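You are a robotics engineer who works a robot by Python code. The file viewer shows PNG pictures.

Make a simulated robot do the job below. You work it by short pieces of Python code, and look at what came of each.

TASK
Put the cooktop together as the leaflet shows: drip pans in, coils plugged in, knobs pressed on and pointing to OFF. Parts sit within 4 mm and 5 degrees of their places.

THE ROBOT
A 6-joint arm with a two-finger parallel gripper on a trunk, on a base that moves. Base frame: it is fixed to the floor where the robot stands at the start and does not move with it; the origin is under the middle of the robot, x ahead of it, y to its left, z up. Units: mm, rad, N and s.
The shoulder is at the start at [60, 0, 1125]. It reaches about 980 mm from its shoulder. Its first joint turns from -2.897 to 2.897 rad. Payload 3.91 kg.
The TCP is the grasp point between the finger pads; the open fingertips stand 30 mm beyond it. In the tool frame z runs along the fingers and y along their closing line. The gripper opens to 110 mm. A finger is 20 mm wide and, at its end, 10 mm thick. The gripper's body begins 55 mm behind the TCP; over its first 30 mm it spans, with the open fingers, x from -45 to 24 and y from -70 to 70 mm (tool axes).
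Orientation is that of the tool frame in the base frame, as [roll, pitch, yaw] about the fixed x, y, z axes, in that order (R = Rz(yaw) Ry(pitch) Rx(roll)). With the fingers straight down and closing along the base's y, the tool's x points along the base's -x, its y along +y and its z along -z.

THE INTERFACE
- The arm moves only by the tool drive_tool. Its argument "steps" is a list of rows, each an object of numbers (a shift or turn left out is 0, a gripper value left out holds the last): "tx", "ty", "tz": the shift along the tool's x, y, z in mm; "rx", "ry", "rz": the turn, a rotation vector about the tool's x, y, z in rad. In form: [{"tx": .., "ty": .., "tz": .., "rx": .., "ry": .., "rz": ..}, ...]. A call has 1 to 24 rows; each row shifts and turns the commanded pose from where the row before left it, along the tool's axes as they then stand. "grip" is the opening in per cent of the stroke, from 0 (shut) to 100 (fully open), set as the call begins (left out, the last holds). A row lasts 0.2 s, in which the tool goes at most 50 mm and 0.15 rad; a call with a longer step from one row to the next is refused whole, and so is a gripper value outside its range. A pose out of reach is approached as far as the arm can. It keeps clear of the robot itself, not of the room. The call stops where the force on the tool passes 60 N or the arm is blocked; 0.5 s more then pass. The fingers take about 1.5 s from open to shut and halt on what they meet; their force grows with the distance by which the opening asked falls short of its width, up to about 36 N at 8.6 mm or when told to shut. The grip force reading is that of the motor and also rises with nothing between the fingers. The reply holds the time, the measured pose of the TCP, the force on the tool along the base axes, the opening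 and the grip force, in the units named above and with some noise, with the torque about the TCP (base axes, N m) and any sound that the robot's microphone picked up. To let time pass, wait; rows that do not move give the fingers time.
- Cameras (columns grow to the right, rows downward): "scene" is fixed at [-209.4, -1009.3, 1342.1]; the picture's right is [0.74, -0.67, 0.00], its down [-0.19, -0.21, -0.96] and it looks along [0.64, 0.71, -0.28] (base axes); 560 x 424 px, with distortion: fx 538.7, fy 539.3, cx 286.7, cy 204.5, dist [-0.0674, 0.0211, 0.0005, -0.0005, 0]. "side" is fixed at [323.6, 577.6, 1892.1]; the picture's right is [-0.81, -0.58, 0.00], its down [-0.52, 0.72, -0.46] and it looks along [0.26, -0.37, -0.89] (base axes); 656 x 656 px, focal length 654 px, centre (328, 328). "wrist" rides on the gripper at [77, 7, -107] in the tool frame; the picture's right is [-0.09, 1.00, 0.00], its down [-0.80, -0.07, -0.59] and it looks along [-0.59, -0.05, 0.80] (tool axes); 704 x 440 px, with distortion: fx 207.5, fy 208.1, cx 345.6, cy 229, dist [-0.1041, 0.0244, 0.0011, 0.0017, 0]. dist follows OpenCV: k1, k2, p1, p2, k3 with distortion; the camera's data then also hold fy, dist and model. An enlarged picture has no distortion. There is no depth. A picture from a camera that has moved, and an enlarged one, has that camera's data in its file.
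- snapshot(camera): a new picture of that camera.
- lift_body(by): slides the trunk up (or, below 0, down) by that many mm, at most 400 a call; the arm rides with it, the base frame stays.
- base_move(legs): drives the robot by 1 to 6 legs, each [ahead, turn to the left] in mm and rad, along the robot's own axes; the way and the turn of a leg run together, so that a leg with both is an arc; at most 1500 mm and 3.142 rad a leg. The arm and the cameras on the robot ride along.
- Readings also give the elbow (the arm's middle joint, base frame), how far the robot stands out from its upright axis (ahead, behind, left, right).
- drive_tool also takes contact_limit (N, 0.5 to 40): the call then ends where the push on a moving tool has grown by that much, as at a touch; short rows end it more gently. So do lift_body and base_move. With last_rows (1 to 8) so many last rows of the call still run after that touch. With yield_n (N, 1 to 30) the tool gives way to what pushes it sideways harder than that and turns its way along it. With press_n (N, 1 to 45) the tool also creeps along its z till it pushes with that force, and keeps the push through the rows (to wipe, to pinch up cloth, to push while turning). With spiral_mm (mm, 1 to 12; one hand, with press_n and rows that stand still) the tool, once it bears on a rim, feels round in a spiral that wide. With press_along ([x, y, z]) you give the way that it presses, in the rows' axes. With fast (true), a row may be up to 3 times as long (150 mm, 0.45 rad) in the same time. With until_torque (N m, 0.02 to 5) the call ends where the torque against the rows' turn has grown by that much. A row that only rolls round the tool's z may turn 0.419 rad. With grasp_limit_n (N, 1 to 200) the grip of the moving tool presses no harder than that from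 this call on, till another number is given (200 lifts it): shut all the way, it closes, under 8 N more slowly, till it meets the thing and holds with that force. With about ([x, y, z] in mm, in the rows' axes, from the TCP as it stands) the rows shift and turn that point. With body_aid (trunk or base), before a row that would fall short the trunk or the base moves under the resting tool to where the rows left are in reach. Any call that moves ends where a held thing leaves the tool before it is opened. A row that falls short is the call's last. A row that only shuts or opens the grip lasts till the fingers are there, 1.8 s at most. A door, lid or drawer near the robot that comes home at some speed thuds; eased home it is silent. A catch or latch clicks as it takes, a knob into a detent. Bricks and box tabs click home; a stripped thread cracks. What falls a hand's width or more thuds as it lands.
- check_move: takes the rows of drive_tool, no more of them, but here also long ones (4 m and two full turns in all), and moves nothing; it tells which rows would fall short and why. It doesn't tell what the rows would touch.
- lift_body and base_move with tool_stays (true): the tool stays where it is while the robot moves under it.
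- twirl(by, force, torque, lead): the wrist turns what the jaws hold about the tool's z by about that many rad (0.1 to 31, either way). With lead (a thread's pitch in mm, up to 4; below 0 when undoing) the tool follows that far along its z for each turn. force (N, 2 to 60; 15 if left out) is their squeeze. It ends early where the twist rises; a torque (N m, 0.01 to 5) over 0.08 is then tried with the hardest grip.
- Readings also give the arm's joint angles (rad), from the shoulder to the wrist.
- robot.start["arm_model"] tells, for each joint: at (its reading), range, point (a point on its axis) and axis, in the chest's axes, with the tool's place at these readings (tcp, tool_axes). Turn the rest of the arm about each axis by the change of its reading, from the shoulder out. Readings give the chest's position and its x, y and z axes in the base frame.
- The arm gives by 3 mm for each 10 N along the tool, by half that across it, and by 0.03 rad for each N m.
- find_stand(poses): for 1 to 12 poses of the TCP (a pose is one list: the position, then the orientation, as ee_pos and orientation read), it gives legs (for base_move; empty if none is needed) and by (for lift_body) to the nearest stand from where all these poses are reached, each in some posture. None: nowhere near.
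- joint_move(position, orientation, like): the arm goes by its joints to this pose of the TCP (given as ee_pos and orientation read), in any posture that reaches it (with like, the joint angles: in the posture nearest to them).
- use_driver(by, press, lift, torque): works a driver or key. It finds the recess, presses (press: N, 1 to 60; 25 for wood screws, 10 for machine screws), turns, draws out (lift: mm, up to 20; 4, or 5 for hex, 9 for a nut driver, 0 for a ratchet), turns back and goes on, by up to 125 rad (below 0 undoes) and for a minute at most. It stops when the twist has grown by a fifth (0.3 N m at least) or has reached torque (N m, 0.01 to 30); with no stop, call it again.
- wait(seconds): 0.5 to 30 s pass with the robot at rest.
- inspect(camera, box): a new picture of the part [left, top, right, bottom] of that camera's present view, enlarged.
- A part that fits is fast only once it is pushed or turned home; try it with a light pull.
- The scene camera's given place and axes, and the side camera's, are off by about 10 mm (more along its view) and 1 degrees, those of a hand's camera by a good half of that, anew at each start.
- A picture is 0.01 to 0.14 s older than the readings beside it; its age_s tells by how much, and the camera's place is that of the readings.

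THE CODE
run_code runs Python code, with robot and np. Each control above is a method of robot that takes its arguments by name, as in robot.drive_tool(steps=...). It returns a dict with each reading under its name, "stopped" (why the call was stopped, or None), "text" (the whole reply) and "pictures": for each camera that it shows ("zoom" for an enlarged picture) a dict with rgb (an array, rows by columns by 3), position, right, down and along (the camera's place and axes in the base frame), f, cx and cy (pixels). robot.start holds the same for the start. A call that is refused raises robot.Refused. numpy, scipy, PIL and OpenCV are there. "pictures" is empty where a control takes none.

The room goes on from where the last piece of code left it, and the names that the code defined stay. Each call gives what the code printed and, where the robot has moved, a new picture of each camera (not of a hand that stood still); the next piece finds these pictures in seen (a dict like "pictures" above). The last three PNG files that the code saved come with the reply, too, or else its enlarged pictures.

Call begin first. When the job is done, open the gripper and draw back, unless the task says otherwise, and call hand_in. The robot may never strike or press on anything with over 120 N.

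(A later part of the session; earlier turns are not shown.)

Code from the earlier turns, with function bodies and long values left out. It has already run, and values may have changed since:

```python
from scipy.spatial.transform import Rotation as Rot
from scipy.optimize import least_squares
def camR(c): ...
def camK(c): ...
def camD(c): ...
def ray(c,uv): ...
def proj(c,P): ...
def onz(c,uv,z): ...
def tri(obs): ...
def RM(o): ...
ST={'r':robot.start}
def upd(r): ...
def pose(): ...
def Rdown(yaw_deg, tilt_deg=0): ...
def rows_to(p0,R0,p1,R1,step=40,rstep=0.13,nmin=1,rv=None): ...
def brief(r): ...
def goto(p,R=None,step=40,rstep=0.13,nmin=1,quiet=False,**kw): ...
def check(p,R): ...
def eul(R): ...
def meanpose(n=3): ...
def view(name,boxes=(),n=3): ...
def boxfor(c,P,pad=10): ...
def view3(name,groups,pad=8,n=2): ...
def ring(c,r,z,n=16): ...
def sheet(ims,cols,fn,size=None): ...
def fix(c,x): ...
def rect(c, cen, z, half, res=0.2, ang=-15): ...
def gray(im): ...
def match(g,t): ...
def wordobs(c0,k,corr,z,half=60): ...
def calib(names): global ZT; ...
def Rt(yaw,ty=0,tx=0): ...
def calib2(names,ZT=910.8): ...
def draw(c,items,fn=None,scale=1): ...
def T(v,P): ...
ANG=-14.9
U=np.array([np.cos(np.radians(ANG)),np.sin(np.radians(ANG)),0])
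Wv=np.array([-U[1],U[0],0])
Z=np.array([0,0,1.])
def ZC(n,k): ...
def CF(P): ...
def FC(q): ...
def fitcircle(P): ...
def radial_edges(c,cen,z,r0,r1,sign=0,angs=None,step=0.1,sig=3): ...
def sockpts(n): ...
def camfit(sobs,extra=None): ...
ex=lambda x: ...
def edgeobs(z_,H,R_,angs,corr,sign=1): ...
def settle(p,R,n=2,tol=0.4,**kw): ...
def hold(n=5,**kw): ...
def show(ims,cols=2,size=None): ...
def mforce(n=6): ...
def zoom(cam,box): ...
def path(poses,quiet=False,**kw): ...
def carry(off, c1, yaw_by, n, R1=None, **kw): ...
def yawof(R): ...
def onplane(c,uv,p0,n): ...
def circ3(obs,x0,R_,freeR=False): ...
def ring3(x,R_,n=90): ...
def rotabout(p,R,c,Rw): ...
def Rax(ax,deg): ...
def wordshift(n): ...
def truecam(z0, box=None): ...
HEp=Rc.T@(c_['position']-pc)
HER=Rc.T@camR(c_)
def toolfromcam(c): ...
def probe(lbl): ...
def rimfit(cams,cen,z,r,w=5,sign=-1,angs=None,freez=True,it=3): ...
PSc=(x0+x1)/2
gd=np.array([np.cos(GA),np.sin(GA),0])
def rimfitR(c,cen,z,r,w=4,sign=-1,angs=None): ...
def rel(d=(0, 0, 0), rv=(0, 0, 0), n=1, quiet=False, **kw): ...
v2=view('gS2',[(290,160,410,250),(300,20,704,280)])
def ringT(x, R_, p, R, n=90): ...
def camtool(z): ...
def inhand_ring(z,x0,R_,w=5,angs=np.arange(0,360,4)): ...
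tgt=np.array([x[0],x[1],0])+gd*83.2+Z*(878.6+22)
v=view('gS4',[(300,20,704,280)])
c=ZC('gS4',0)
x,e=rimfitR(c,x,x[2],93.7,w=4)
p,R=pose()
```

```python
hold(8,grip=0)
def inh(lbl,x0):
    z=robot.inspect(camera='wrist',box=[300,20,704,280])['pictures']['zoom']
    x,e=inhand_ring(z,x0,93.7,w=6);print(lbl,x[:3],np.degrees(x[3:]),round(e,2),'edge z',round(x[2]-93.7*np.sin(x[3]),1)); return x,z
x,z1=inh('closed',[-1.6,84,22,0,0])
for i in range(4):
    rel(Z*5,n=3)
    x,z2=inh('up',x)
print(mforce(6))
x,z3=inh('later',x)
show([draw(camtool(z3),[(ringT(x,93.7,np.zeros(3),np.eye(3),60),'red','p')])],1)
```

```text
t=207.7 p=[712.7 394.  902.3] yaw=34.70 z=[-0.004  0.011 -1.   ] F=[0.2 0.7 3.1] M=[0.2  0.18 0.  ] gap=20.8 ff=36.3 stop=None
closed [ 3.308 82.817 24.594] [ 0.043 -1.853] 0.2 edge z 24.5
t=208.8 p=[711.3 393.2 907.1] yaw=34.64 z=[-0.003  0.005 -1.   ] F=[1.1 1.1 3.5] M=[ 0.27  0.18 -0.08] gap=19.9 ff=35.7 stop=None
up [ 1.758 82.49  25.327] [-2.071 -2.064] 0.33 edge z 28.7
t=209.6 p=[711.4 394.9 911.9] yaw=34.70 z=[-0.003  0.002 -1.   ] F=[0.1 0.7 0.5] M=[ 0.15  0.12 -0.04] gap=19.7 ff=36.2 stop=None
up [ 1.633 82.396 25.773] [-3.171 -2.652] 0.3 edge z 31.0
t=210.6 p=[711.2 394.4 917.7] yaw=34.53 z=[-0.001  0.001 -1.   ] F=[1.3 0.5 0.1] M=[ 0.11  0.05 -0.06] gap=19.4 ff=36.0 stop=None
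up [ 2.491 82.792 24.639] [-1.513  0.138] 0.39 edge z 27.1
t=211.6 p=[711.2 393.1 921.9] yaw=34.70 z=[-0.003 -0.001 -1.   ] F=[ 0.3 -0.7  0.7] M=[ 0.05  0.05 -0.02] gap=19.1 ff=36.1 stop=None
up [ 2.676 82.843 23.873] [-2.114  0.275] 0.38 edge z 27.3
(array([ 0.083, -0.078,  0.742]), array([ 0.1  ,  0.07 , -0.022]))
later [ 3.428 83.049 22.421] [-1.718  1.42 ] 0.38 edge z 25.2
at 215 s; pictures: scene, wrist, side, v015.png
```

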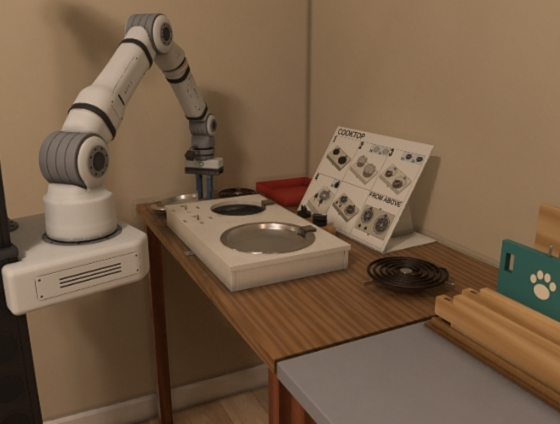

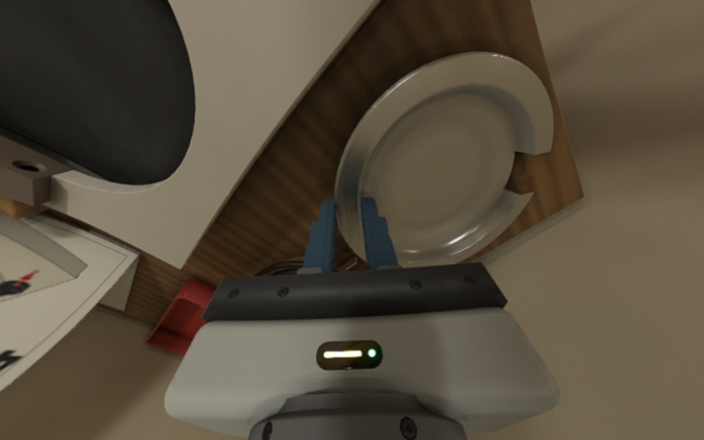

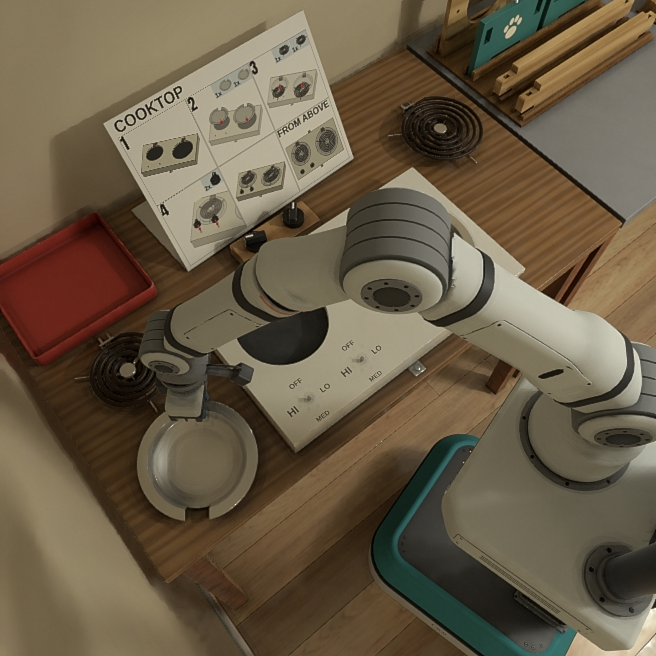

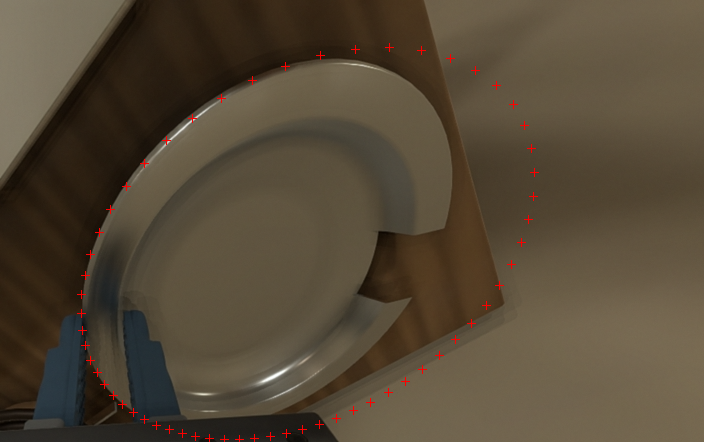

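```python
rel(-Z*17,n=10,contact_limit=8)
hold(5,grip=32)
rel(Z*28,n=5)
v=view('gS5',[(300,20,704,280)])
c=ZC('gS5',0)
x,e=rimfitR(c,(664,463),879,93.7,w=7);print(x,e)
p,R=pose(); print(R.T@(x-p))
show([draw(c,[(ring(x,93.7,x[2],60),'red','p')])],1)
```

```text
t=217.1 p=[711.3 393.1 905.3] yaw=34.64 z=[-0.003  0.007 -1.   ] F=[ 0.8 -1.4  4.5] M=[ 0.3   0.19 -0.04] gap=19.8 ff=35.8 stop=None
t=218.6 p=[710.8 394.  905.5] yaw=34.64 z=[ 0.003  0.001 -1.   ] F=[ 0.5 -0.3  0. ] M=[-0.01  0.03 -0.04] gap=35.6 ff=0.1 stop=None
t=219.9 p=[713.  394.4 933. ] yaw=34.64 z=[ 0.003  0.001 -1.   ] F=[-1.1  0.9 -1.1] M=[ 0.03  0.01 -0.01] gap=35.6 ff=0.1 stop=None
[659.902 459.828 878.736] 0.20341126552798983
[ 4.62  84.703 53.8  ]
at 221 s; pictures: scene, wrist, side, v016.png
```

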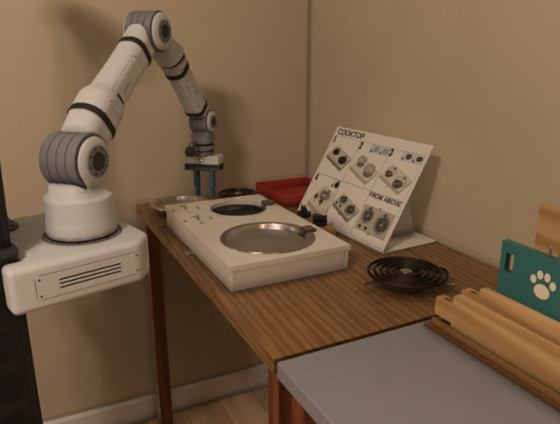

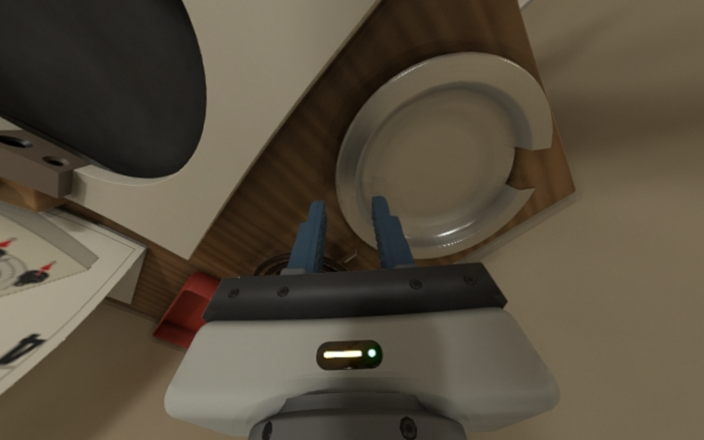

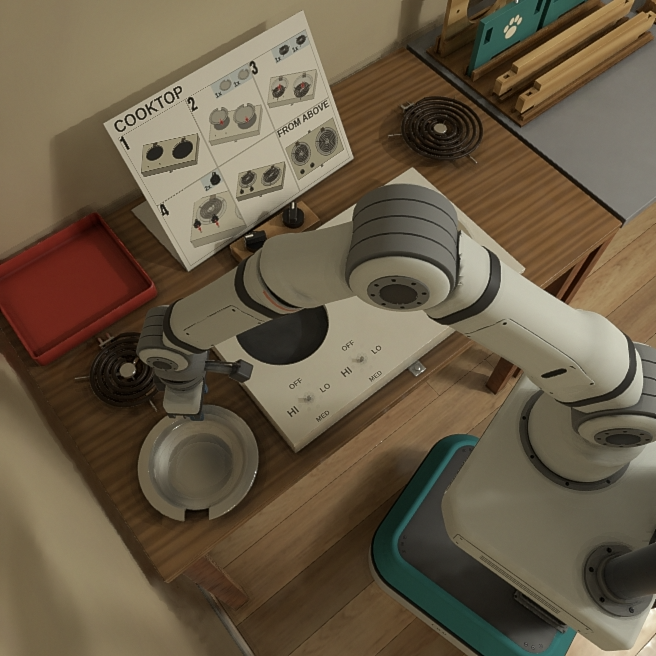

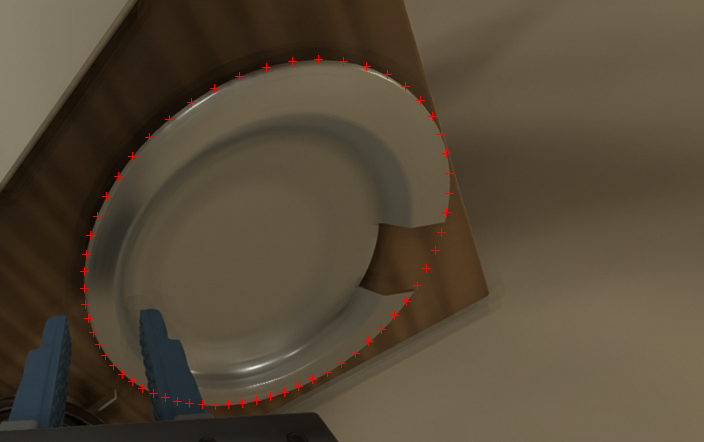

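```python
nA=onz(c,[(444,223),(414,290)],x[2]);m=nA.mean(0)-x[:3];NA=np.degrees(np.arctan2(m[1],m[0]));d=nA[1]-nA[0]
print(nA,NA,np.degrees(np.arctan2(d[1],d[0]))+90,np.linalg.norm(d))
GA=np.radians(NA-180); gd=np.array([np.cos(GA),np.sin(GA),0])
RG=Rt(NA-90,0,-17); print(RG[:,2],gd)
G=np.array([x[0],x[1],879.0])+gd*90.8+Z*18.6
print(check(G,RG))
goto(G-RG[:,2]*35,RG,grip=28,nmin=5)
p,R=pose()
rel(G-p,n=10,contact_limit=4)
v=view('gS6',[(300,20,704,280),(290,160,410,250)])
c=ZC('gS6',0)
x,e=rimfitR(c,x,879,93.7,w=4);print(x,e)
p,R=pose(); print((p-x)@gd,(p-x)[2],(p-x)@R[:,0])
show([draw(c,[(ring(x,93.7,x[2],60),'red','p')]),v['zooms'][1]['rgb']],2)
```

```text
[[587.347 518.831 878.736]
 [615.471 542.285 878.736]] 129.59037628306376 129.82577462672197 36.62051387045251
[-0.186  0.225 -0.956] [ 0.637 -0.771  0.   ]
every row is in reach
t=223.0 p=[725.2 383.2 930.5] yaw=39.59 z=[-0.189  0.225 -0.956] F=[0.5 1.1 0.2] M=[ 0.03 -0.02  0.  ] gap=30.8 ff=0.1 stop=None
t=225.3 p=[715.5 390.2 897.7] yaw=39.59 z=[-0.19   0.227 -0.955] F=[ 0.1  0.1 -0.6] M=[ 0.   -0.01  0.03] gap=30.8 ff=0.1 stop=None
[660.679 458.202 877.729] 0.39389580652333933
86.31521537175531 21.471419951489793 0.8577693250240718
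at 227 s; pictures: scene, wrist, side, v017.png
```

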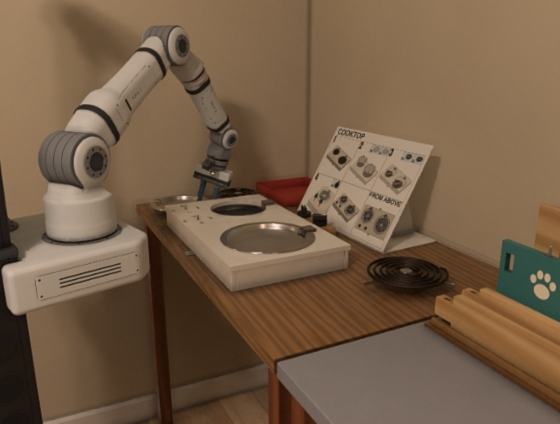

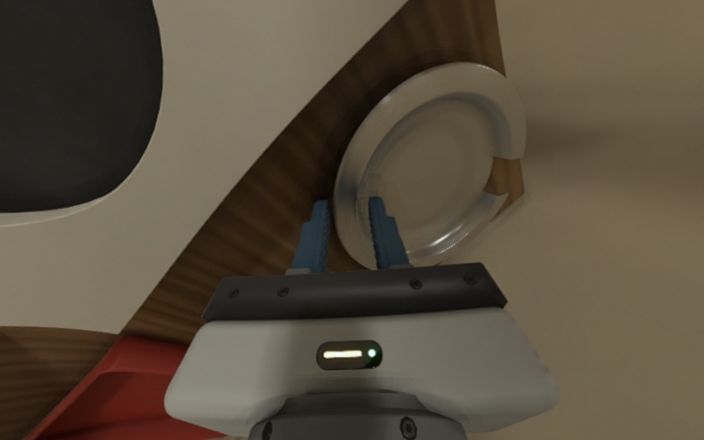

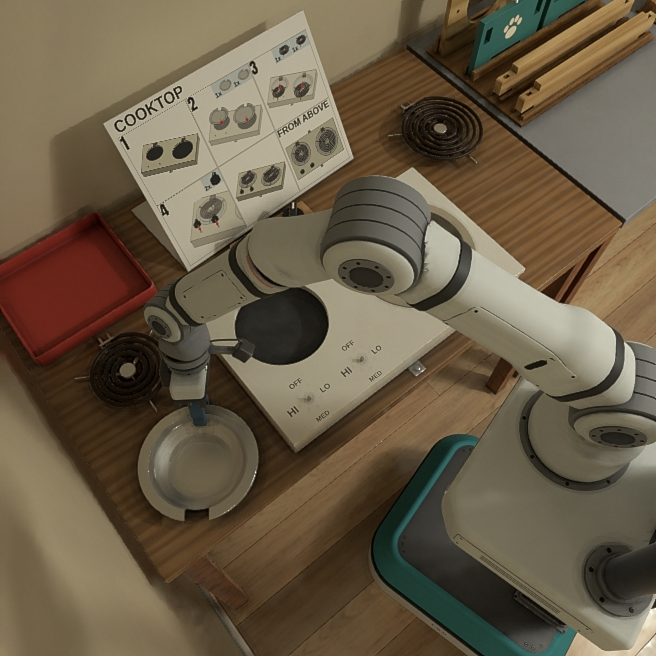

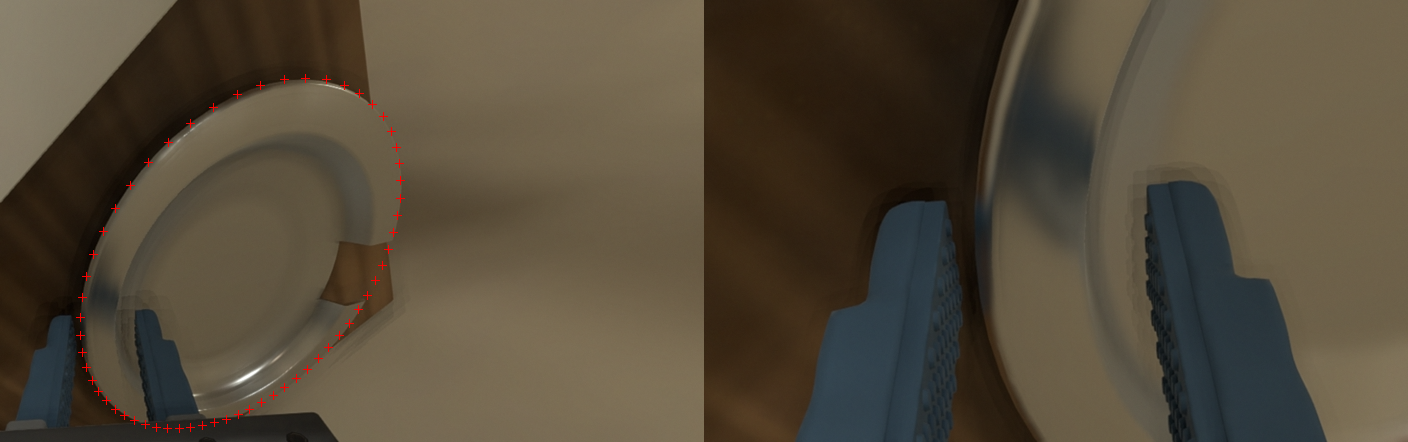

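```python
rel(gd*3.3-Z*1.8,n=2)
hold(8,grip=0)
zl=[robot.inspect(camera='wrist',box=[300,20,704,280])['pictures']['zoom']]
for i in range(4):
    rel(Z*5,n=3); 
print(mforce(4))
zl.append(robot.inspect(camera='wrist',box=[300,20,704,280])['pictures']['zoom'])
print(mforce(10));brief(ST['r'])
zl.append(robot.inspect(camera='wrist',box=[300,20,704,280])['pictures']['zoom'])
show([z['rgb'][:,:450] for z in zl],3)
```

```text
t=227.5 p=[718.2 388.6 896.7] yaw=39.59 z=[-0.19   0.227 -0.955] F=[-0.6  0.1 -0.3] M=[-0.01  0.   -0.03] gap=30.8 ff=0.1 stop=None
t=229.7 p=[718.4 388.6 896.6] yaw=39.48 z=[-0.194  0.227 -0.955] F=[-0.2  0.7  0.8] M=[ 0.04  0.04 -0.02] gap=18.9 ff=35.8 stop=None
t=230.8 p=[718.1 387.8 900.7] yaw=39.48 z=[-0.189  0.226 -0.956] F=[-0.3 -0.1 -1. ] M=[-0.05 -0.01  0.02] gap=18.8 ff=36.3 stop=None
t=231.7 p=[719.  387.2 906.8] yaw=39.40 z=[-0.19   0.226 -0.955] F=[ 0.6  0.2 -0.6] M=[-0.01 -0.01 -0.02] gap=18.2 ff=36.2 stop=None
t=232.5 p=[719.6 387.3 911.7] yaw=39.51 z=[-0.188  0.228 -0.955] F=[-0.2  0.1  0.5] M=[ 0.02  0.02 -0.01] gap=18.3 ff=36.1 stop=None
t=233.6 p=[719.2 387.  917.6] yaw=39.44 z=[-0.192  0.227 -0.955] F=[0.2 0.8 0.2] M=[0.1  0.06 0.  ] gap=18.2 ff=35.4 stop=None
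(array([-0.112, -0.273,  1.005]), array([0.163, 0.145, 0.025]))
(array([-0.09 , -0.13 ,  1.285]), array([0.161, 0.152, 0.012]))
t=240.7 p=[719.2 387.  917.9] yaw=39.49 z=[-0.19   0.229 -0.955] F=[0.  0.7 1.2] M=[0.18 0.15 0.02] gap=18.2 ff=35.0 stop=None
at 241 s; pictures: scene, wrist, side, v018.png
```

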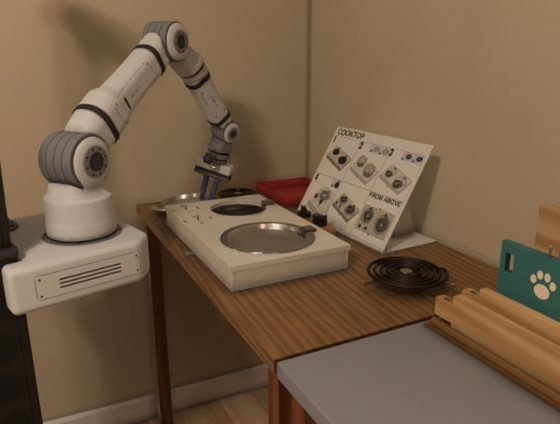

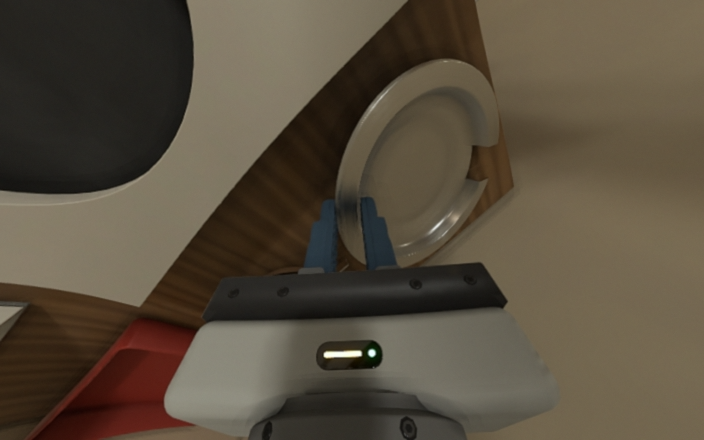

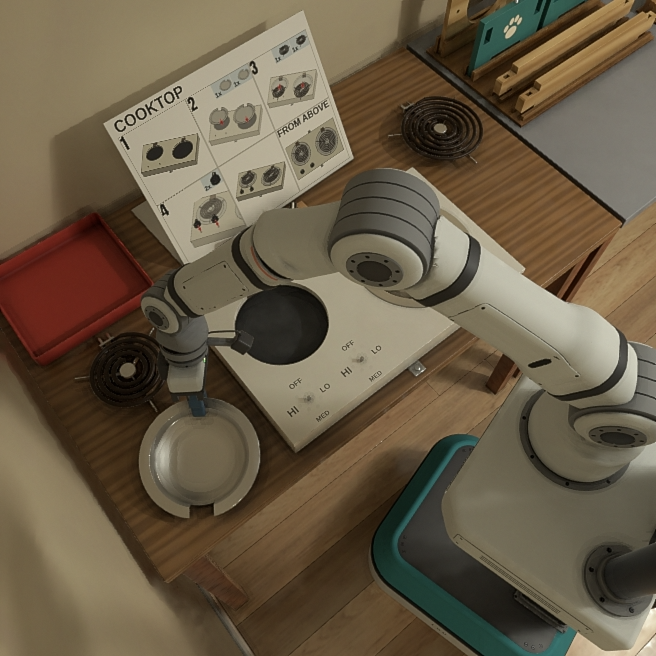

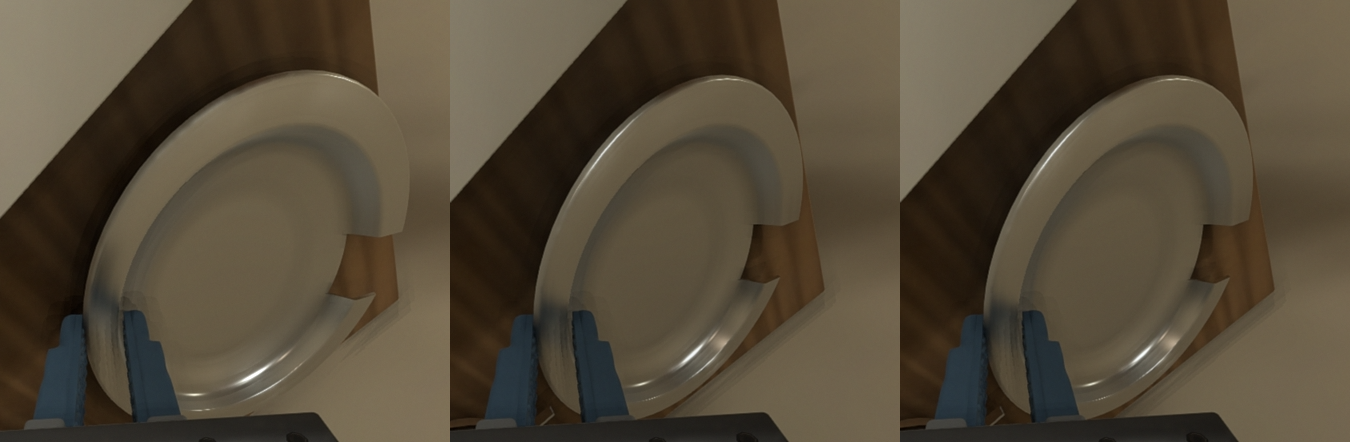

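```python
tx_=pose()[1][:,0]
def log(lbl,n=4):
    out=[]
    for i in range(n):
        r=upd(robot.wait(seconds=0.5)); out.append((r['mean force'][2],-np.array(r['moment'])@tx_,r['finger_gap'],r['finger_force']))
    o=np.array(out); print(lbl,'z',r['ee_pos'][2],'Fz',o[:,0],'M',o[:,1],'gap',o[:,2].mean().round(2),o[:,3].mean().round(1))
log('now')
for d in (-5,-5,+5,-5,-5,-5):
    r=rel(Z*d,n=3,quiet=True); print('   at once Fz',r['force'][2],'M',round(-np.array(r['moment'])@tx_,2)); log(d)
```

```text
now z 917.9 Fz [0.99 1.19 0.79 1.09] M [0.214 0.206 0.238 0.225] gap 18.2 36.3
   at once Fz 3.4 M 0.42
-5 z 913.6 Fz [3.3  2.68 2.39 2.79] M [0.402 0.408 0.417 0.434] gap 17.9 35.8
   at once Fz 3.2 M 0.4
-5 z 908.0 Fz [2.82 3.23 2.62 2.64] M [0.407 0.403 0.384 0.381] gap 18.3 35.8
   at once Fz -0.9 M -0.02
5 z 912.4 Fz [-0.45 -0.24 -0.21  0.  ] M [0.033 0.    0.014 0.04 ] gap 17.9 35.8
   at once Fz 2.6 M 0.4
-5 z 909.4 Fz [3.09 2.92 3.63 2.93] M [0.386 0.416 0.402 0.378] gap 18.2 35.8
   at once Fz 3.1 M 0.35
-5 z 904.1 Fz [2.55 2.3  2.27 2.43] M [0.38  0.372 0.363 0.363] gap 18.6 36.1
   at once Fz 3.5 M 0.4
-5 z 900.0 Fz [3.76 3.96 4.13 4.24] M [0.403 0.4   0.383 0.394] gap 18.6 35.8
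at 261 s; pictures: scene, wrist, side
```

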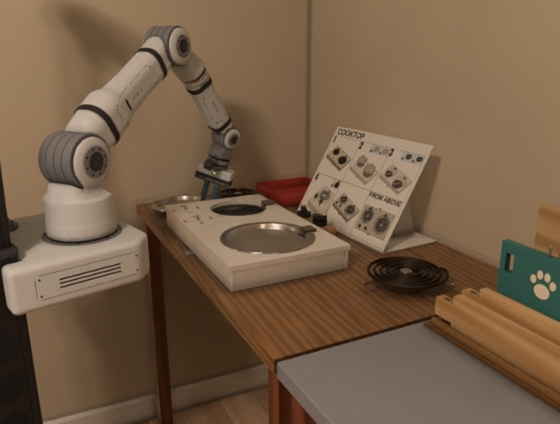

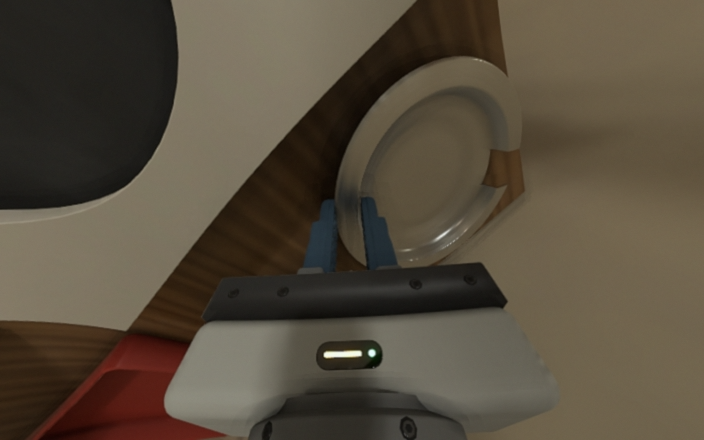

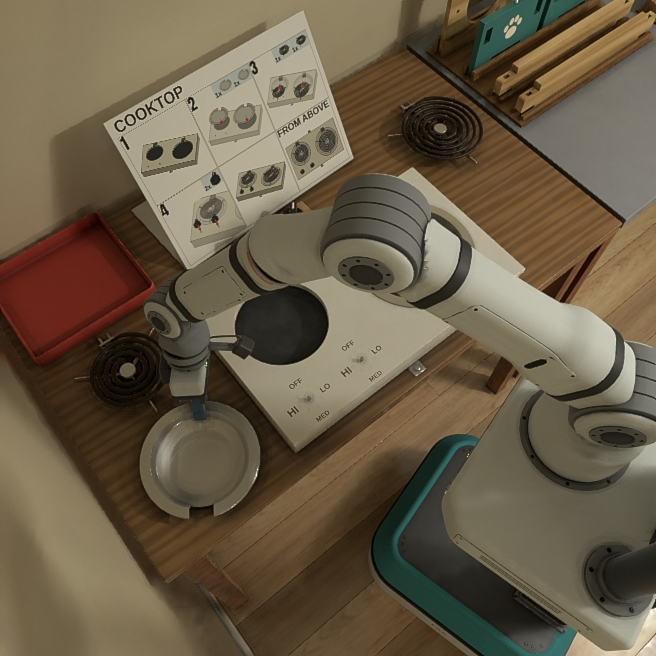

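```python
rel(-Z*2,n=2,quiet=True)
hold(5,grip=30)
p,R=pose()
rel(-R[:,2]*40,n=6)
goto(np.array([660,460,985])-U*10,Rdown(-15),grip=100)
v=view('pS2',[(200,20,500,260)])
tc=tri([(ZC('gS5',0),(488,294)),(ZC('gS4',0),(540,319)),(ZC('pS1',1),(641,773-442))]);print(tc,CF(tc[0]))
c=ZC('pS2',0)
x,e=rimfitR(c,(660,458),879,93.7,w=8);print(x,e,CF(x))
show([draw(c,[(ring(x,93.7,x[2],60),'red','p')])],1)
```

```text
t=263.2 p=[719.2 388.7 897.5] yaw=39.55 z=[-0.197  0.232 -0.953] F=[ 0.1  0.9 -0.3] M=[ 0.    0.03 -0.03] gap=32.8 ff=0.1 stop=None
t=264.9 p=[726.8 377.8 933.7] yaw=39.46 z=[-0.189  0.224 -0.956] F=[0.4 0.7 0.2] M=[-0.04  0.03  0.01] gap=32.8 ff=0.0 stop=None
t=266.9 p=[649.5 463.1 986. ] yaw=-15.04 z=[ 0.006 -0.    -1.   ] F=[ 1.4  0.5 -0.2] M=[-0.01  0.    0.02] gap=110.1 ff=0.2 stop=None
(array([588.175, 624.42 , 850.325]), [1.6, 1.1, 0.4]) [407.839 754.664 850.325]
[659.164 455.533 878.484] 0.1448306609072887 [519.868 609.709 878.484]
at 268 s; pictures: scene, wrist, side, v019.png
```

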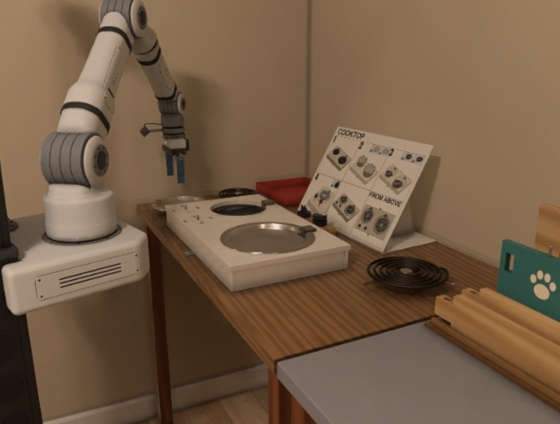

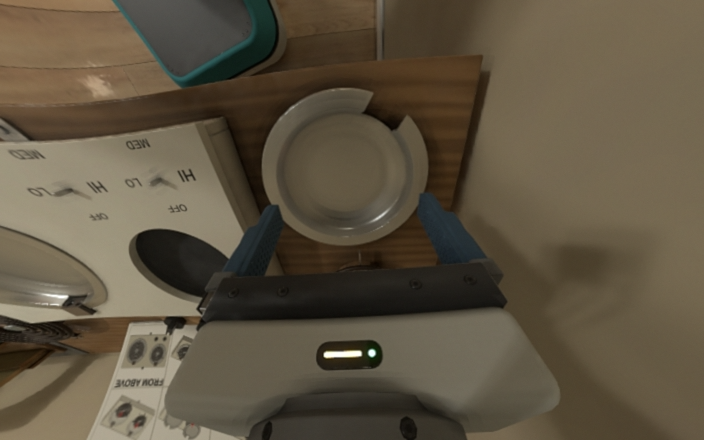

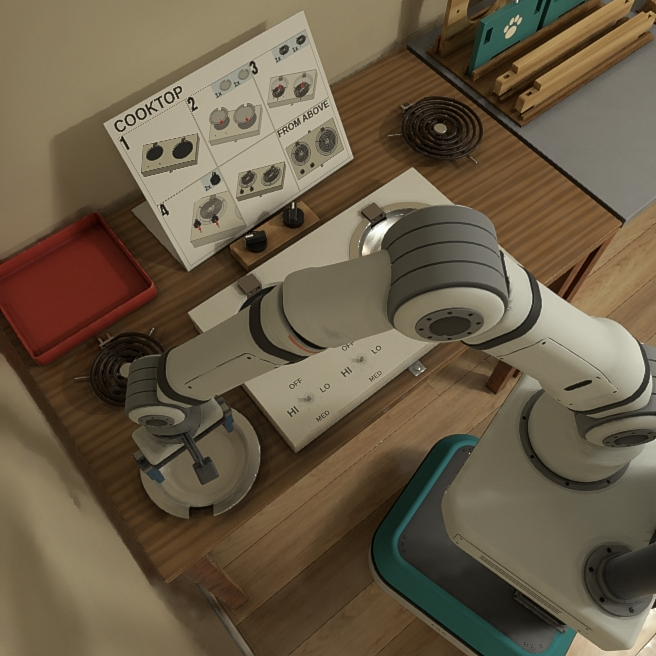

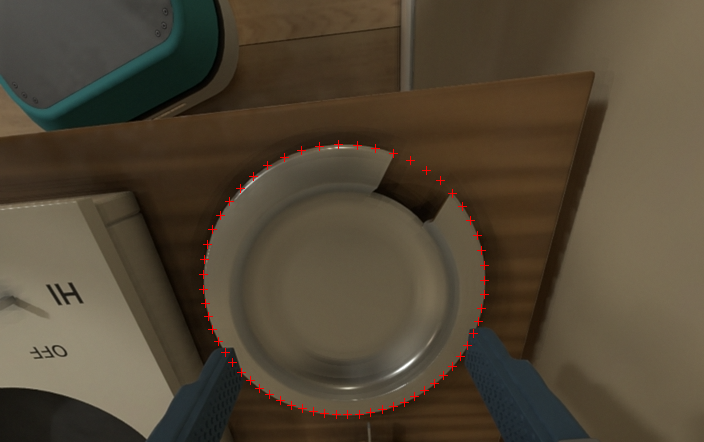

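```python
nA=onz(c,[(394,152),(452,193)],x[2]);m=nA.mean(0)-x[:3];NA=np.degrees(np.arctan2(m[1],m[0]));d=nA[1]-nA[0]
print(nA,NA,np.degrees(np.arctan2(d[1],d[0]))+90,np.linalg.norm(d))
GA=np.radians(NA-180); gd=np.array([np.cos(GA),np.sin(GA),0])
RG=Rdown(NA-90); G=np.array([x[0],x[1],0])+gd*83.5
goto(G+Z*975,RG,grip=30)
goto(G+Z*925,RG,step=20)
p,R=pose(); rel(G+Z*902-p,n=7,contact_limit=4)
hold(8,grip=0)
off=np.array([0,83.5,0]); p,R=pose(); cen=p+R@off
r=carry(off,cen+Wv*8,(ANG-NA)/2,24,contact_limit=10)
```

```text
[[582.832 510.854 878.484]
 [612.084 536.533 878.484]] 132.15486120988595 131.27840850776136 38.92350304499491
t=270.4 p=[714.1 393.9 972.1] yaw=42.26 z=[-0.003  0.001 -1.   ] F=[ 0.  -0.1 -0.2] M=[0.01 0.03 0.  ] gap=33.0 ff=0.1 stop=None
t=271.5 p=[713.5 392.5 926.2] yaw=41.92 z=[-0.003 -0.002 -1.   ] F=[-1.1  0.3  0. ] M=[-0.02 -0.04  0.04] gap=33.0 ff=0.1 stop=None
t=273.4 p=[717.3 394.8 902.3] yaw=41.92 z=[-0.003 -0.002 -1.   ] F=[-0.4 -0.3 -0.7] M=[ 0.04 -0.01  0.02] gap=33.0 ff=0.0 stop=None
t=275.3 p=[717.3 394.7 902.8] yaw=42.09 z=[-0.008  0.006 -1.   ] F=[ 0.9 -0.3  2.5] M=[0.19 0.14 0.03] gap=20.7 ff=36.0 stop=None
t=281.1 p=[619.9 392.4 902.1] yaw=-31.31 z=[ 0.014  0.012 -1.   ] F=[ 0.4 -1.6  3.3] M=[ 0.17 -0.14 -0.03] gap=20.7 ff=35.8 stop=None
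at 281 s; pictures: scene, wrist, side
```

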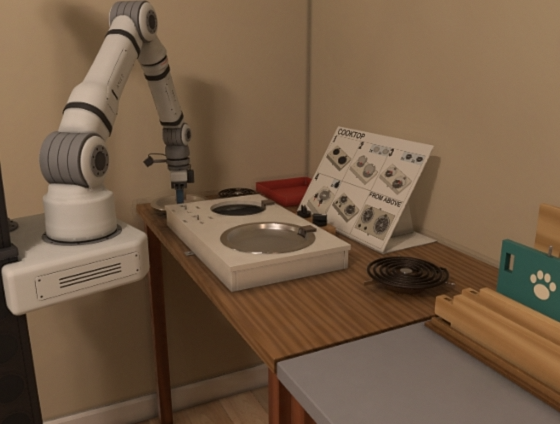

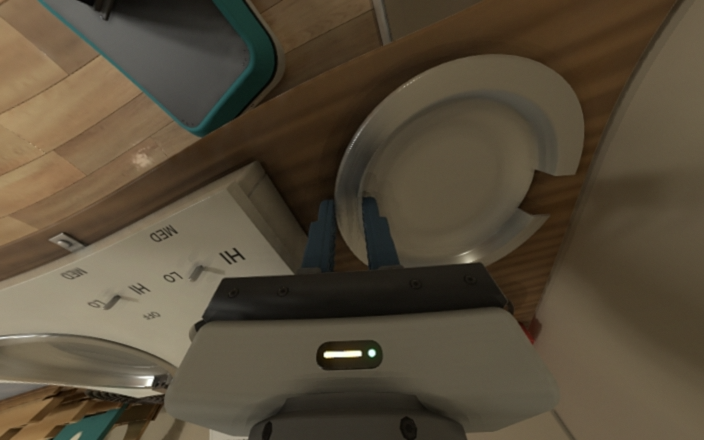

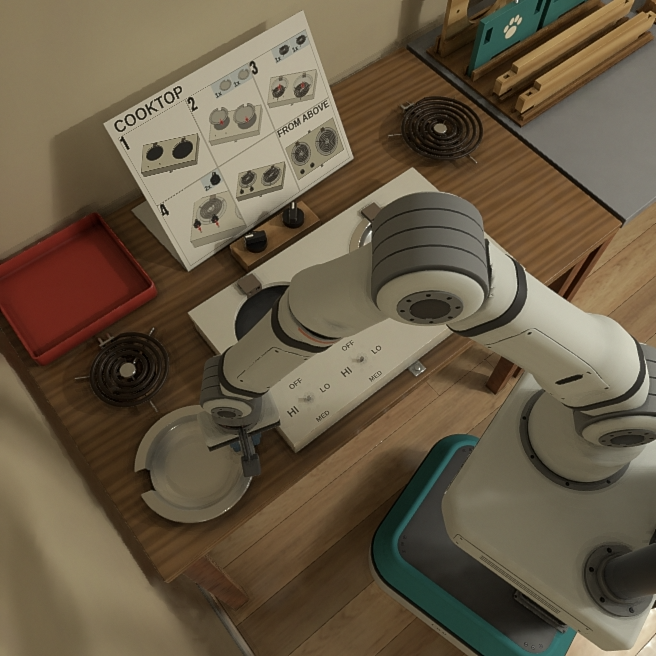

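```python
p,R=pose(); cen=p+R@off; print(CF(cen))
r=carry(off,cen+Wv*4,-104.9-yawof(R),24,contact_limit=10)
p,R=pose(); cen=p+R@off; print(CF(cen))
rel(U*(483-cen@U),n=10,contact_limit=10)
hold(5,grip=30)
rel(Z*30,n=5)
v=view('gS7',[(300,20,704,280)])
c=ZC('gS7',0)
p,R=pose()
x,e=rimfitR(c,p+R@off,878.7,93.7,w=7);print(x,e,CF(x))
show([draw(c,[(ring(x,93.7,x[2],60),'red','p')])],1)
```

```text
[521.745 618.688 903.569]
t=287.1 p=[584.  490.  902.9] yaw=-105.26 z=[ 0.018 -0.023 -1.   ] F=[ 0.2 -0.8  4.8] M=[-0.12 -0.29 -0.02] gap=20.6 ff=36.3 stop=None
[521.844 623.16  904.87 ]
t=289.5 p=[546.7 500.4 901.9] yaw=-105.21 z=[ 0.024 -0.021 -0.999] F=[ 0.7 -0.2  6.6] M=[-0.12 -0.43 -0.03] gap=20.6 ff=35.9 stop=None
t=291.9 p=[547.1 501.  903.1] yaw=-105.42 z=[ 0.031 -0.025 -0.999] F=[-0.3 -0.7 -0.2] M=[0.03 0.01 0.  ] gap=33.5 ff=0.1 stop=None
t=293.3 p=[547.1 499.8 931.9] yaw=-105.33 z=[ 0.013 -0.02  -1.   ] F=[-0.4  0.  -1. ] M=[-0.06 -0.02  0.02] gap=33.5 ff=0.1 stop=None
[627.704 477.294 878.405] 0.23515746774120316 [483.87  622.649 878.405]
at 295 s; pictures: scene, wrist, side, v020.png
```

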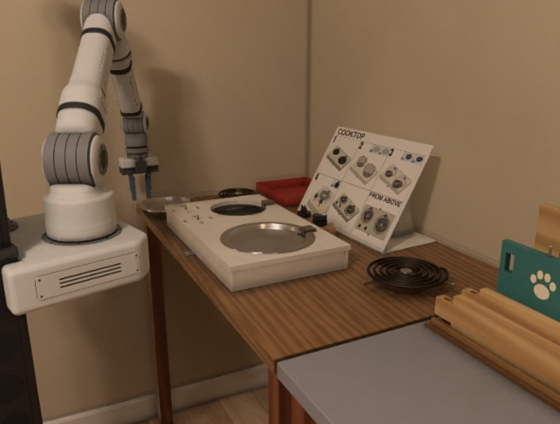

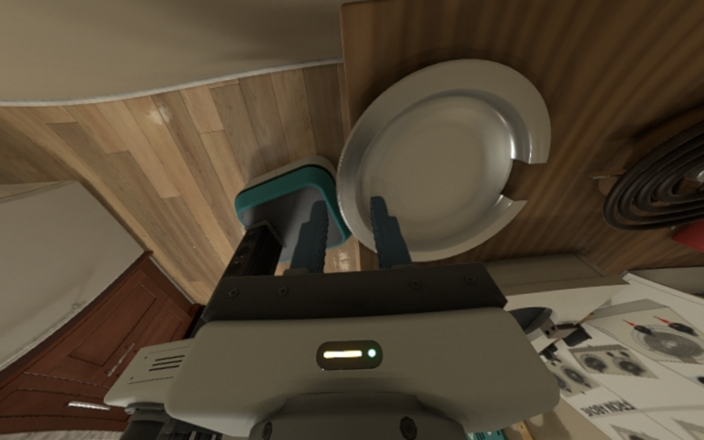

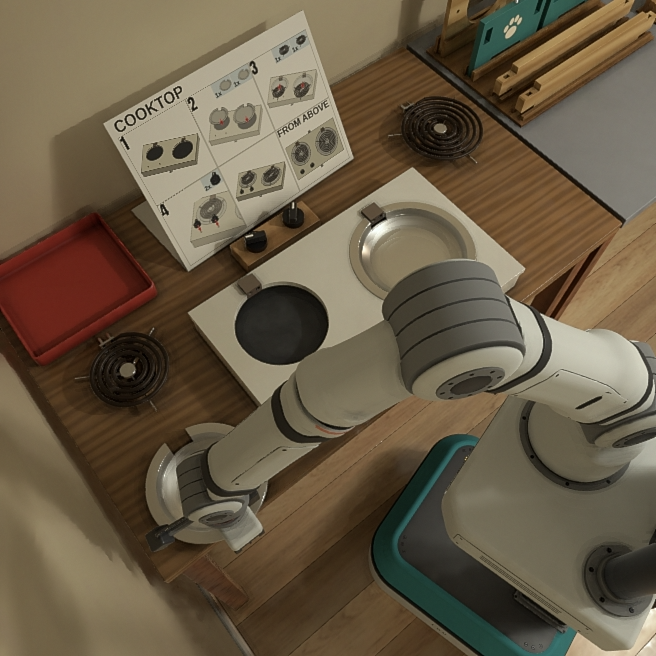

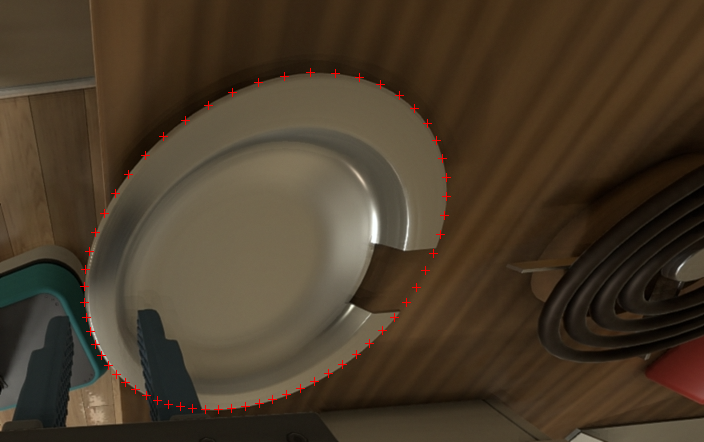

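```python
nA=onz(c,[(437,248),(399,312)],x[2]);m=nA.mean(0)-x[:3];NA=np.degrees(np.arctan2(m[1],m[0]));d=nA[1]-nA[0]
print(nA,NA,np.degrees(np.arctan2(d[1],d[0]))+90,np.linalg.norm(d))
PSx=x.copy()
GA=np.radians(NA-180); gd=np.array([np.cos(GA),np.sin(GA),0])
RG=Rt(NA-90,0,-55); G=np.array([x[0],x[1],879.3])+gd*91+Z*6.1
print(RG[:,2],CF(G))
print(check(G-RG[:,2]*50,RG)); print(check(G,RG)); print(check(FC([621.4-91,372.4,945]),Rt(-104.9,0,-48)))
goto(G-RG[:,2]*50+Z*20,RG,grip=20,nmin=10)
print(ST['r']['joint angles'])
goto(G-RG[:,2]*40,RG,nmin=3)
v=view('gS8',[(290,120,490,260)])
zn=zoom('scene',[105,160,205,235])
show([v['zooms'][0]['rgb'],zn['rgb']])
```

```text
[[721.73  470.003 878.405]
 [710.616 433.696 878.405]] -16.045472648456457 -17.020089837838952 37.970211941111145
[ 0.787 -0.226 -0.574] [392.889 624.468 885.4  ]
would fall short: row 1, 2, 3 (row 1: joint 6 at its end (1 is at the shoulder); short by 10.0 mm and 0.175 rad; another posture of the arm reaches the last pose; with body_aid the robot looks for a place from which the rows are in reach)
would fall short: row 1, 2, 3 (row 1: joint 6 at its end (1 is at the shoulder); short by 8.0 mm and 0.175 rad; another posture of the arm reaches the last pose; with body_aid the robot looks for a place from which the rows are in reach)
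would fall short: row 1, 2, 3 (row 1: joint 6 at its end (1 is at the shoulder); short by 23.0 mm and 0.087 rad; another posture of the arm reaches the last pose; with body_aid the robot looks for a place from which the rows are in reach)
t=295.6 p=[540.6 501.  934.2] yaw=-104.86 z=[ 0.149 -0.055 -0.987] F=[ 0.3 -1.  -0.6] M=[-0.02  0.02 -0.01] gap=22.3 ff=0.0 stop=None
   !! out of reach, approached as far as the arm can: row 3 (row 3: joint 6 at its end (1 is at the shoulder); short by 5.0 mm and 0.087 rad)
[-0.929, 0.637, 0.0, 1.925, -0.295, 0.553, 3.009]
t=295.9 p=[540.6 500.9 934.3] yaw=-104.86 z=[ 0.149 -0.055 -0.987] F=[-0.2  0.3 -0.3] M=[ 0.03 -0.01  0.  ] gap=22.3 ff=0.2 stop=None
   !! out of reach, approached as far as the arm can: row 1 (row 1: joint 6 at its end (1 is at the shoulder); short by 6.0 mm and 0.105 rad)
at 297 s; pictures: scene, wrist, side, v021.png
```

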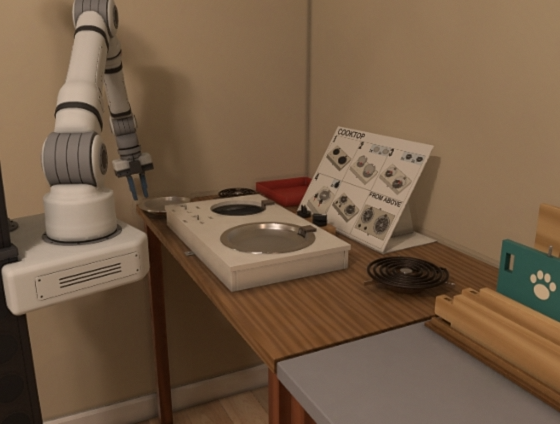

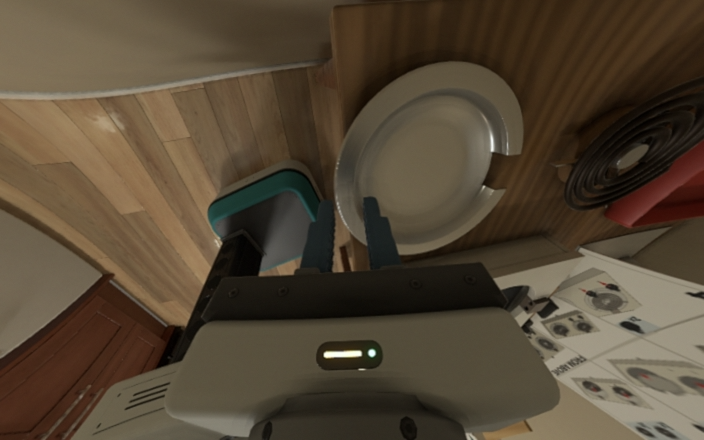

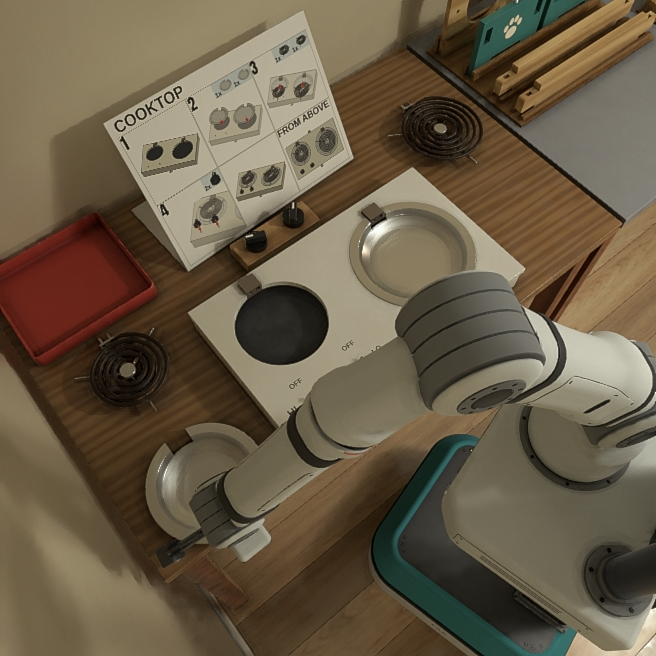

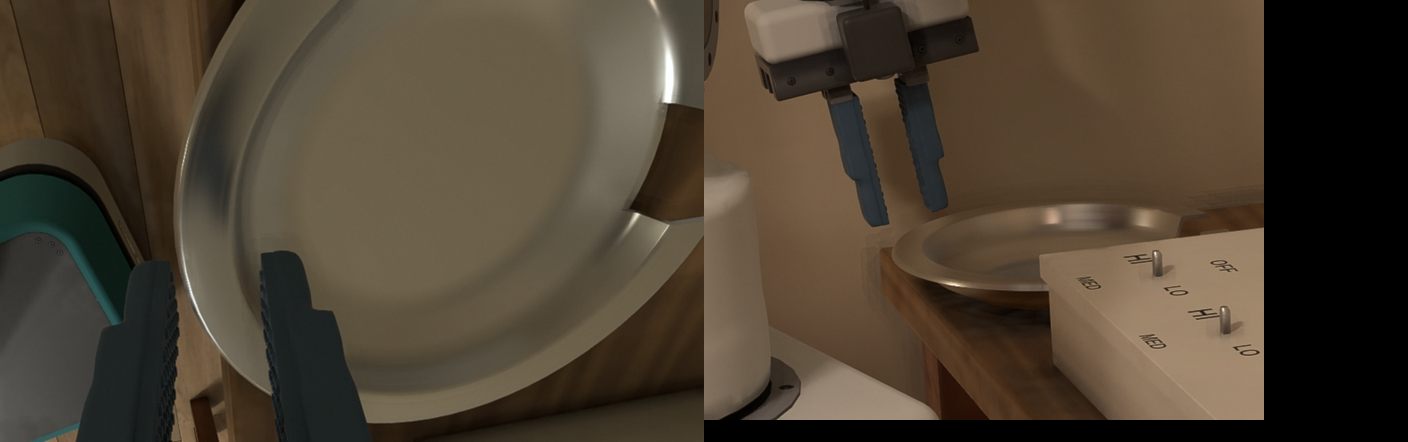

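```python
def ok(p,R,verbose=True):
    t=check(p,R)
    if 'every row' not in t:
        if verbose: print('CHECK:',t)
        return False
    return True
p,R=pose()
goto(p+Z*50+U*20,Rdown(-100))
goto(p+Z*50+U*20,Rdown(-10))
goto(p+Z*50+U*20,Rdown(74))
RG=Rt(NA+90,0,55); print(RG[:,2])
if ok(G-RG[:,2]*50+Z*20,RG) and ok(G,RG):
    goto(G-RG[:,2]*50+Z*20,RG,grip=20,nmin=10)
    print(ST['r']['joint angles'])
    goto(G-RG[:,2]*40,RG,nmin=3)
    print(ST['r']['joint angles'])
    print(ok(G+Z*90,RG),ok(FC([621.4-91,372.4,975]),Rt(75.1,0,55)),ok(FC([621.4-91,372.4,940]),Rt(75.1,0,48)))
    v=view('gS8',[(200,120,400,260)])
    zn=zoom('scene',[105,160,205,235])
    show([v['zooms'][0]['rgb'],zn['rgb']])
```

```text
t=298.3 p=[560.1 497.7 983.2] yaw=-99.50 z=[ 0.004  0.002 -1.   ] F=[ 0.   0.3 -0.5] M=[-0.01  0.01  0.01] gap=22.3 ff=0.0 stop=None
t=301.2 p=[558.5 494.8 984. ] yaw=-10.29 z=[ 0.002 -0.002 -1.   ] F=[ 0.5 -0.5 -0.8] M=[-0.01 -0.02  0.02] gap=22.3 ff=0.1 stop=None
t=304.0 p=[561.2 496.2 983.8] yaw=73.95 z=[ 0.    -0.002 -1.   ] F=[-0.3  0.5  0.3] M=[0.01 0.01 0.  ] gap=22.3 ff=0.0 stop=None
[ 0.787 -0.226 -0.574]
t=306.6 p=[499.4 514.3 935.1] yaw=74.25 z=[ 0.788 -0.228 -0.572] F=[-0.2 -0.1 -0.5] M=[0.03 0.03 0.03] gap=22.3 ff=0.1 stop=None
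[-1.292, 0.768, 0.0, 2.023, -1.335, 1.004, 1.15]
t=307.6 p=[509.9 510.4 908.3] yaw=74.25 z=[ 0.788 -0.228 -0.572] F=[-0.3 -0.3  0.5] M=[-0.05  0.01 -0.01] gap=22.3 ff=0.1 stop=None
[-1.269, 0.829, 0.0, 2.007, -1.382, 0.986, 1.199]
CHECK: would fall short: row 4 (row 4: joint 3 at its end (1 is at the shoulder); short by 27.0 mm and 0.0 rad; the last pose is in reach with the trunk moved by 50.0 mm; with body_aid the robot looks for a place from which the rows are in reach)
True False True
at 309 s; pictures: scene, wrist, side, v022.png
```

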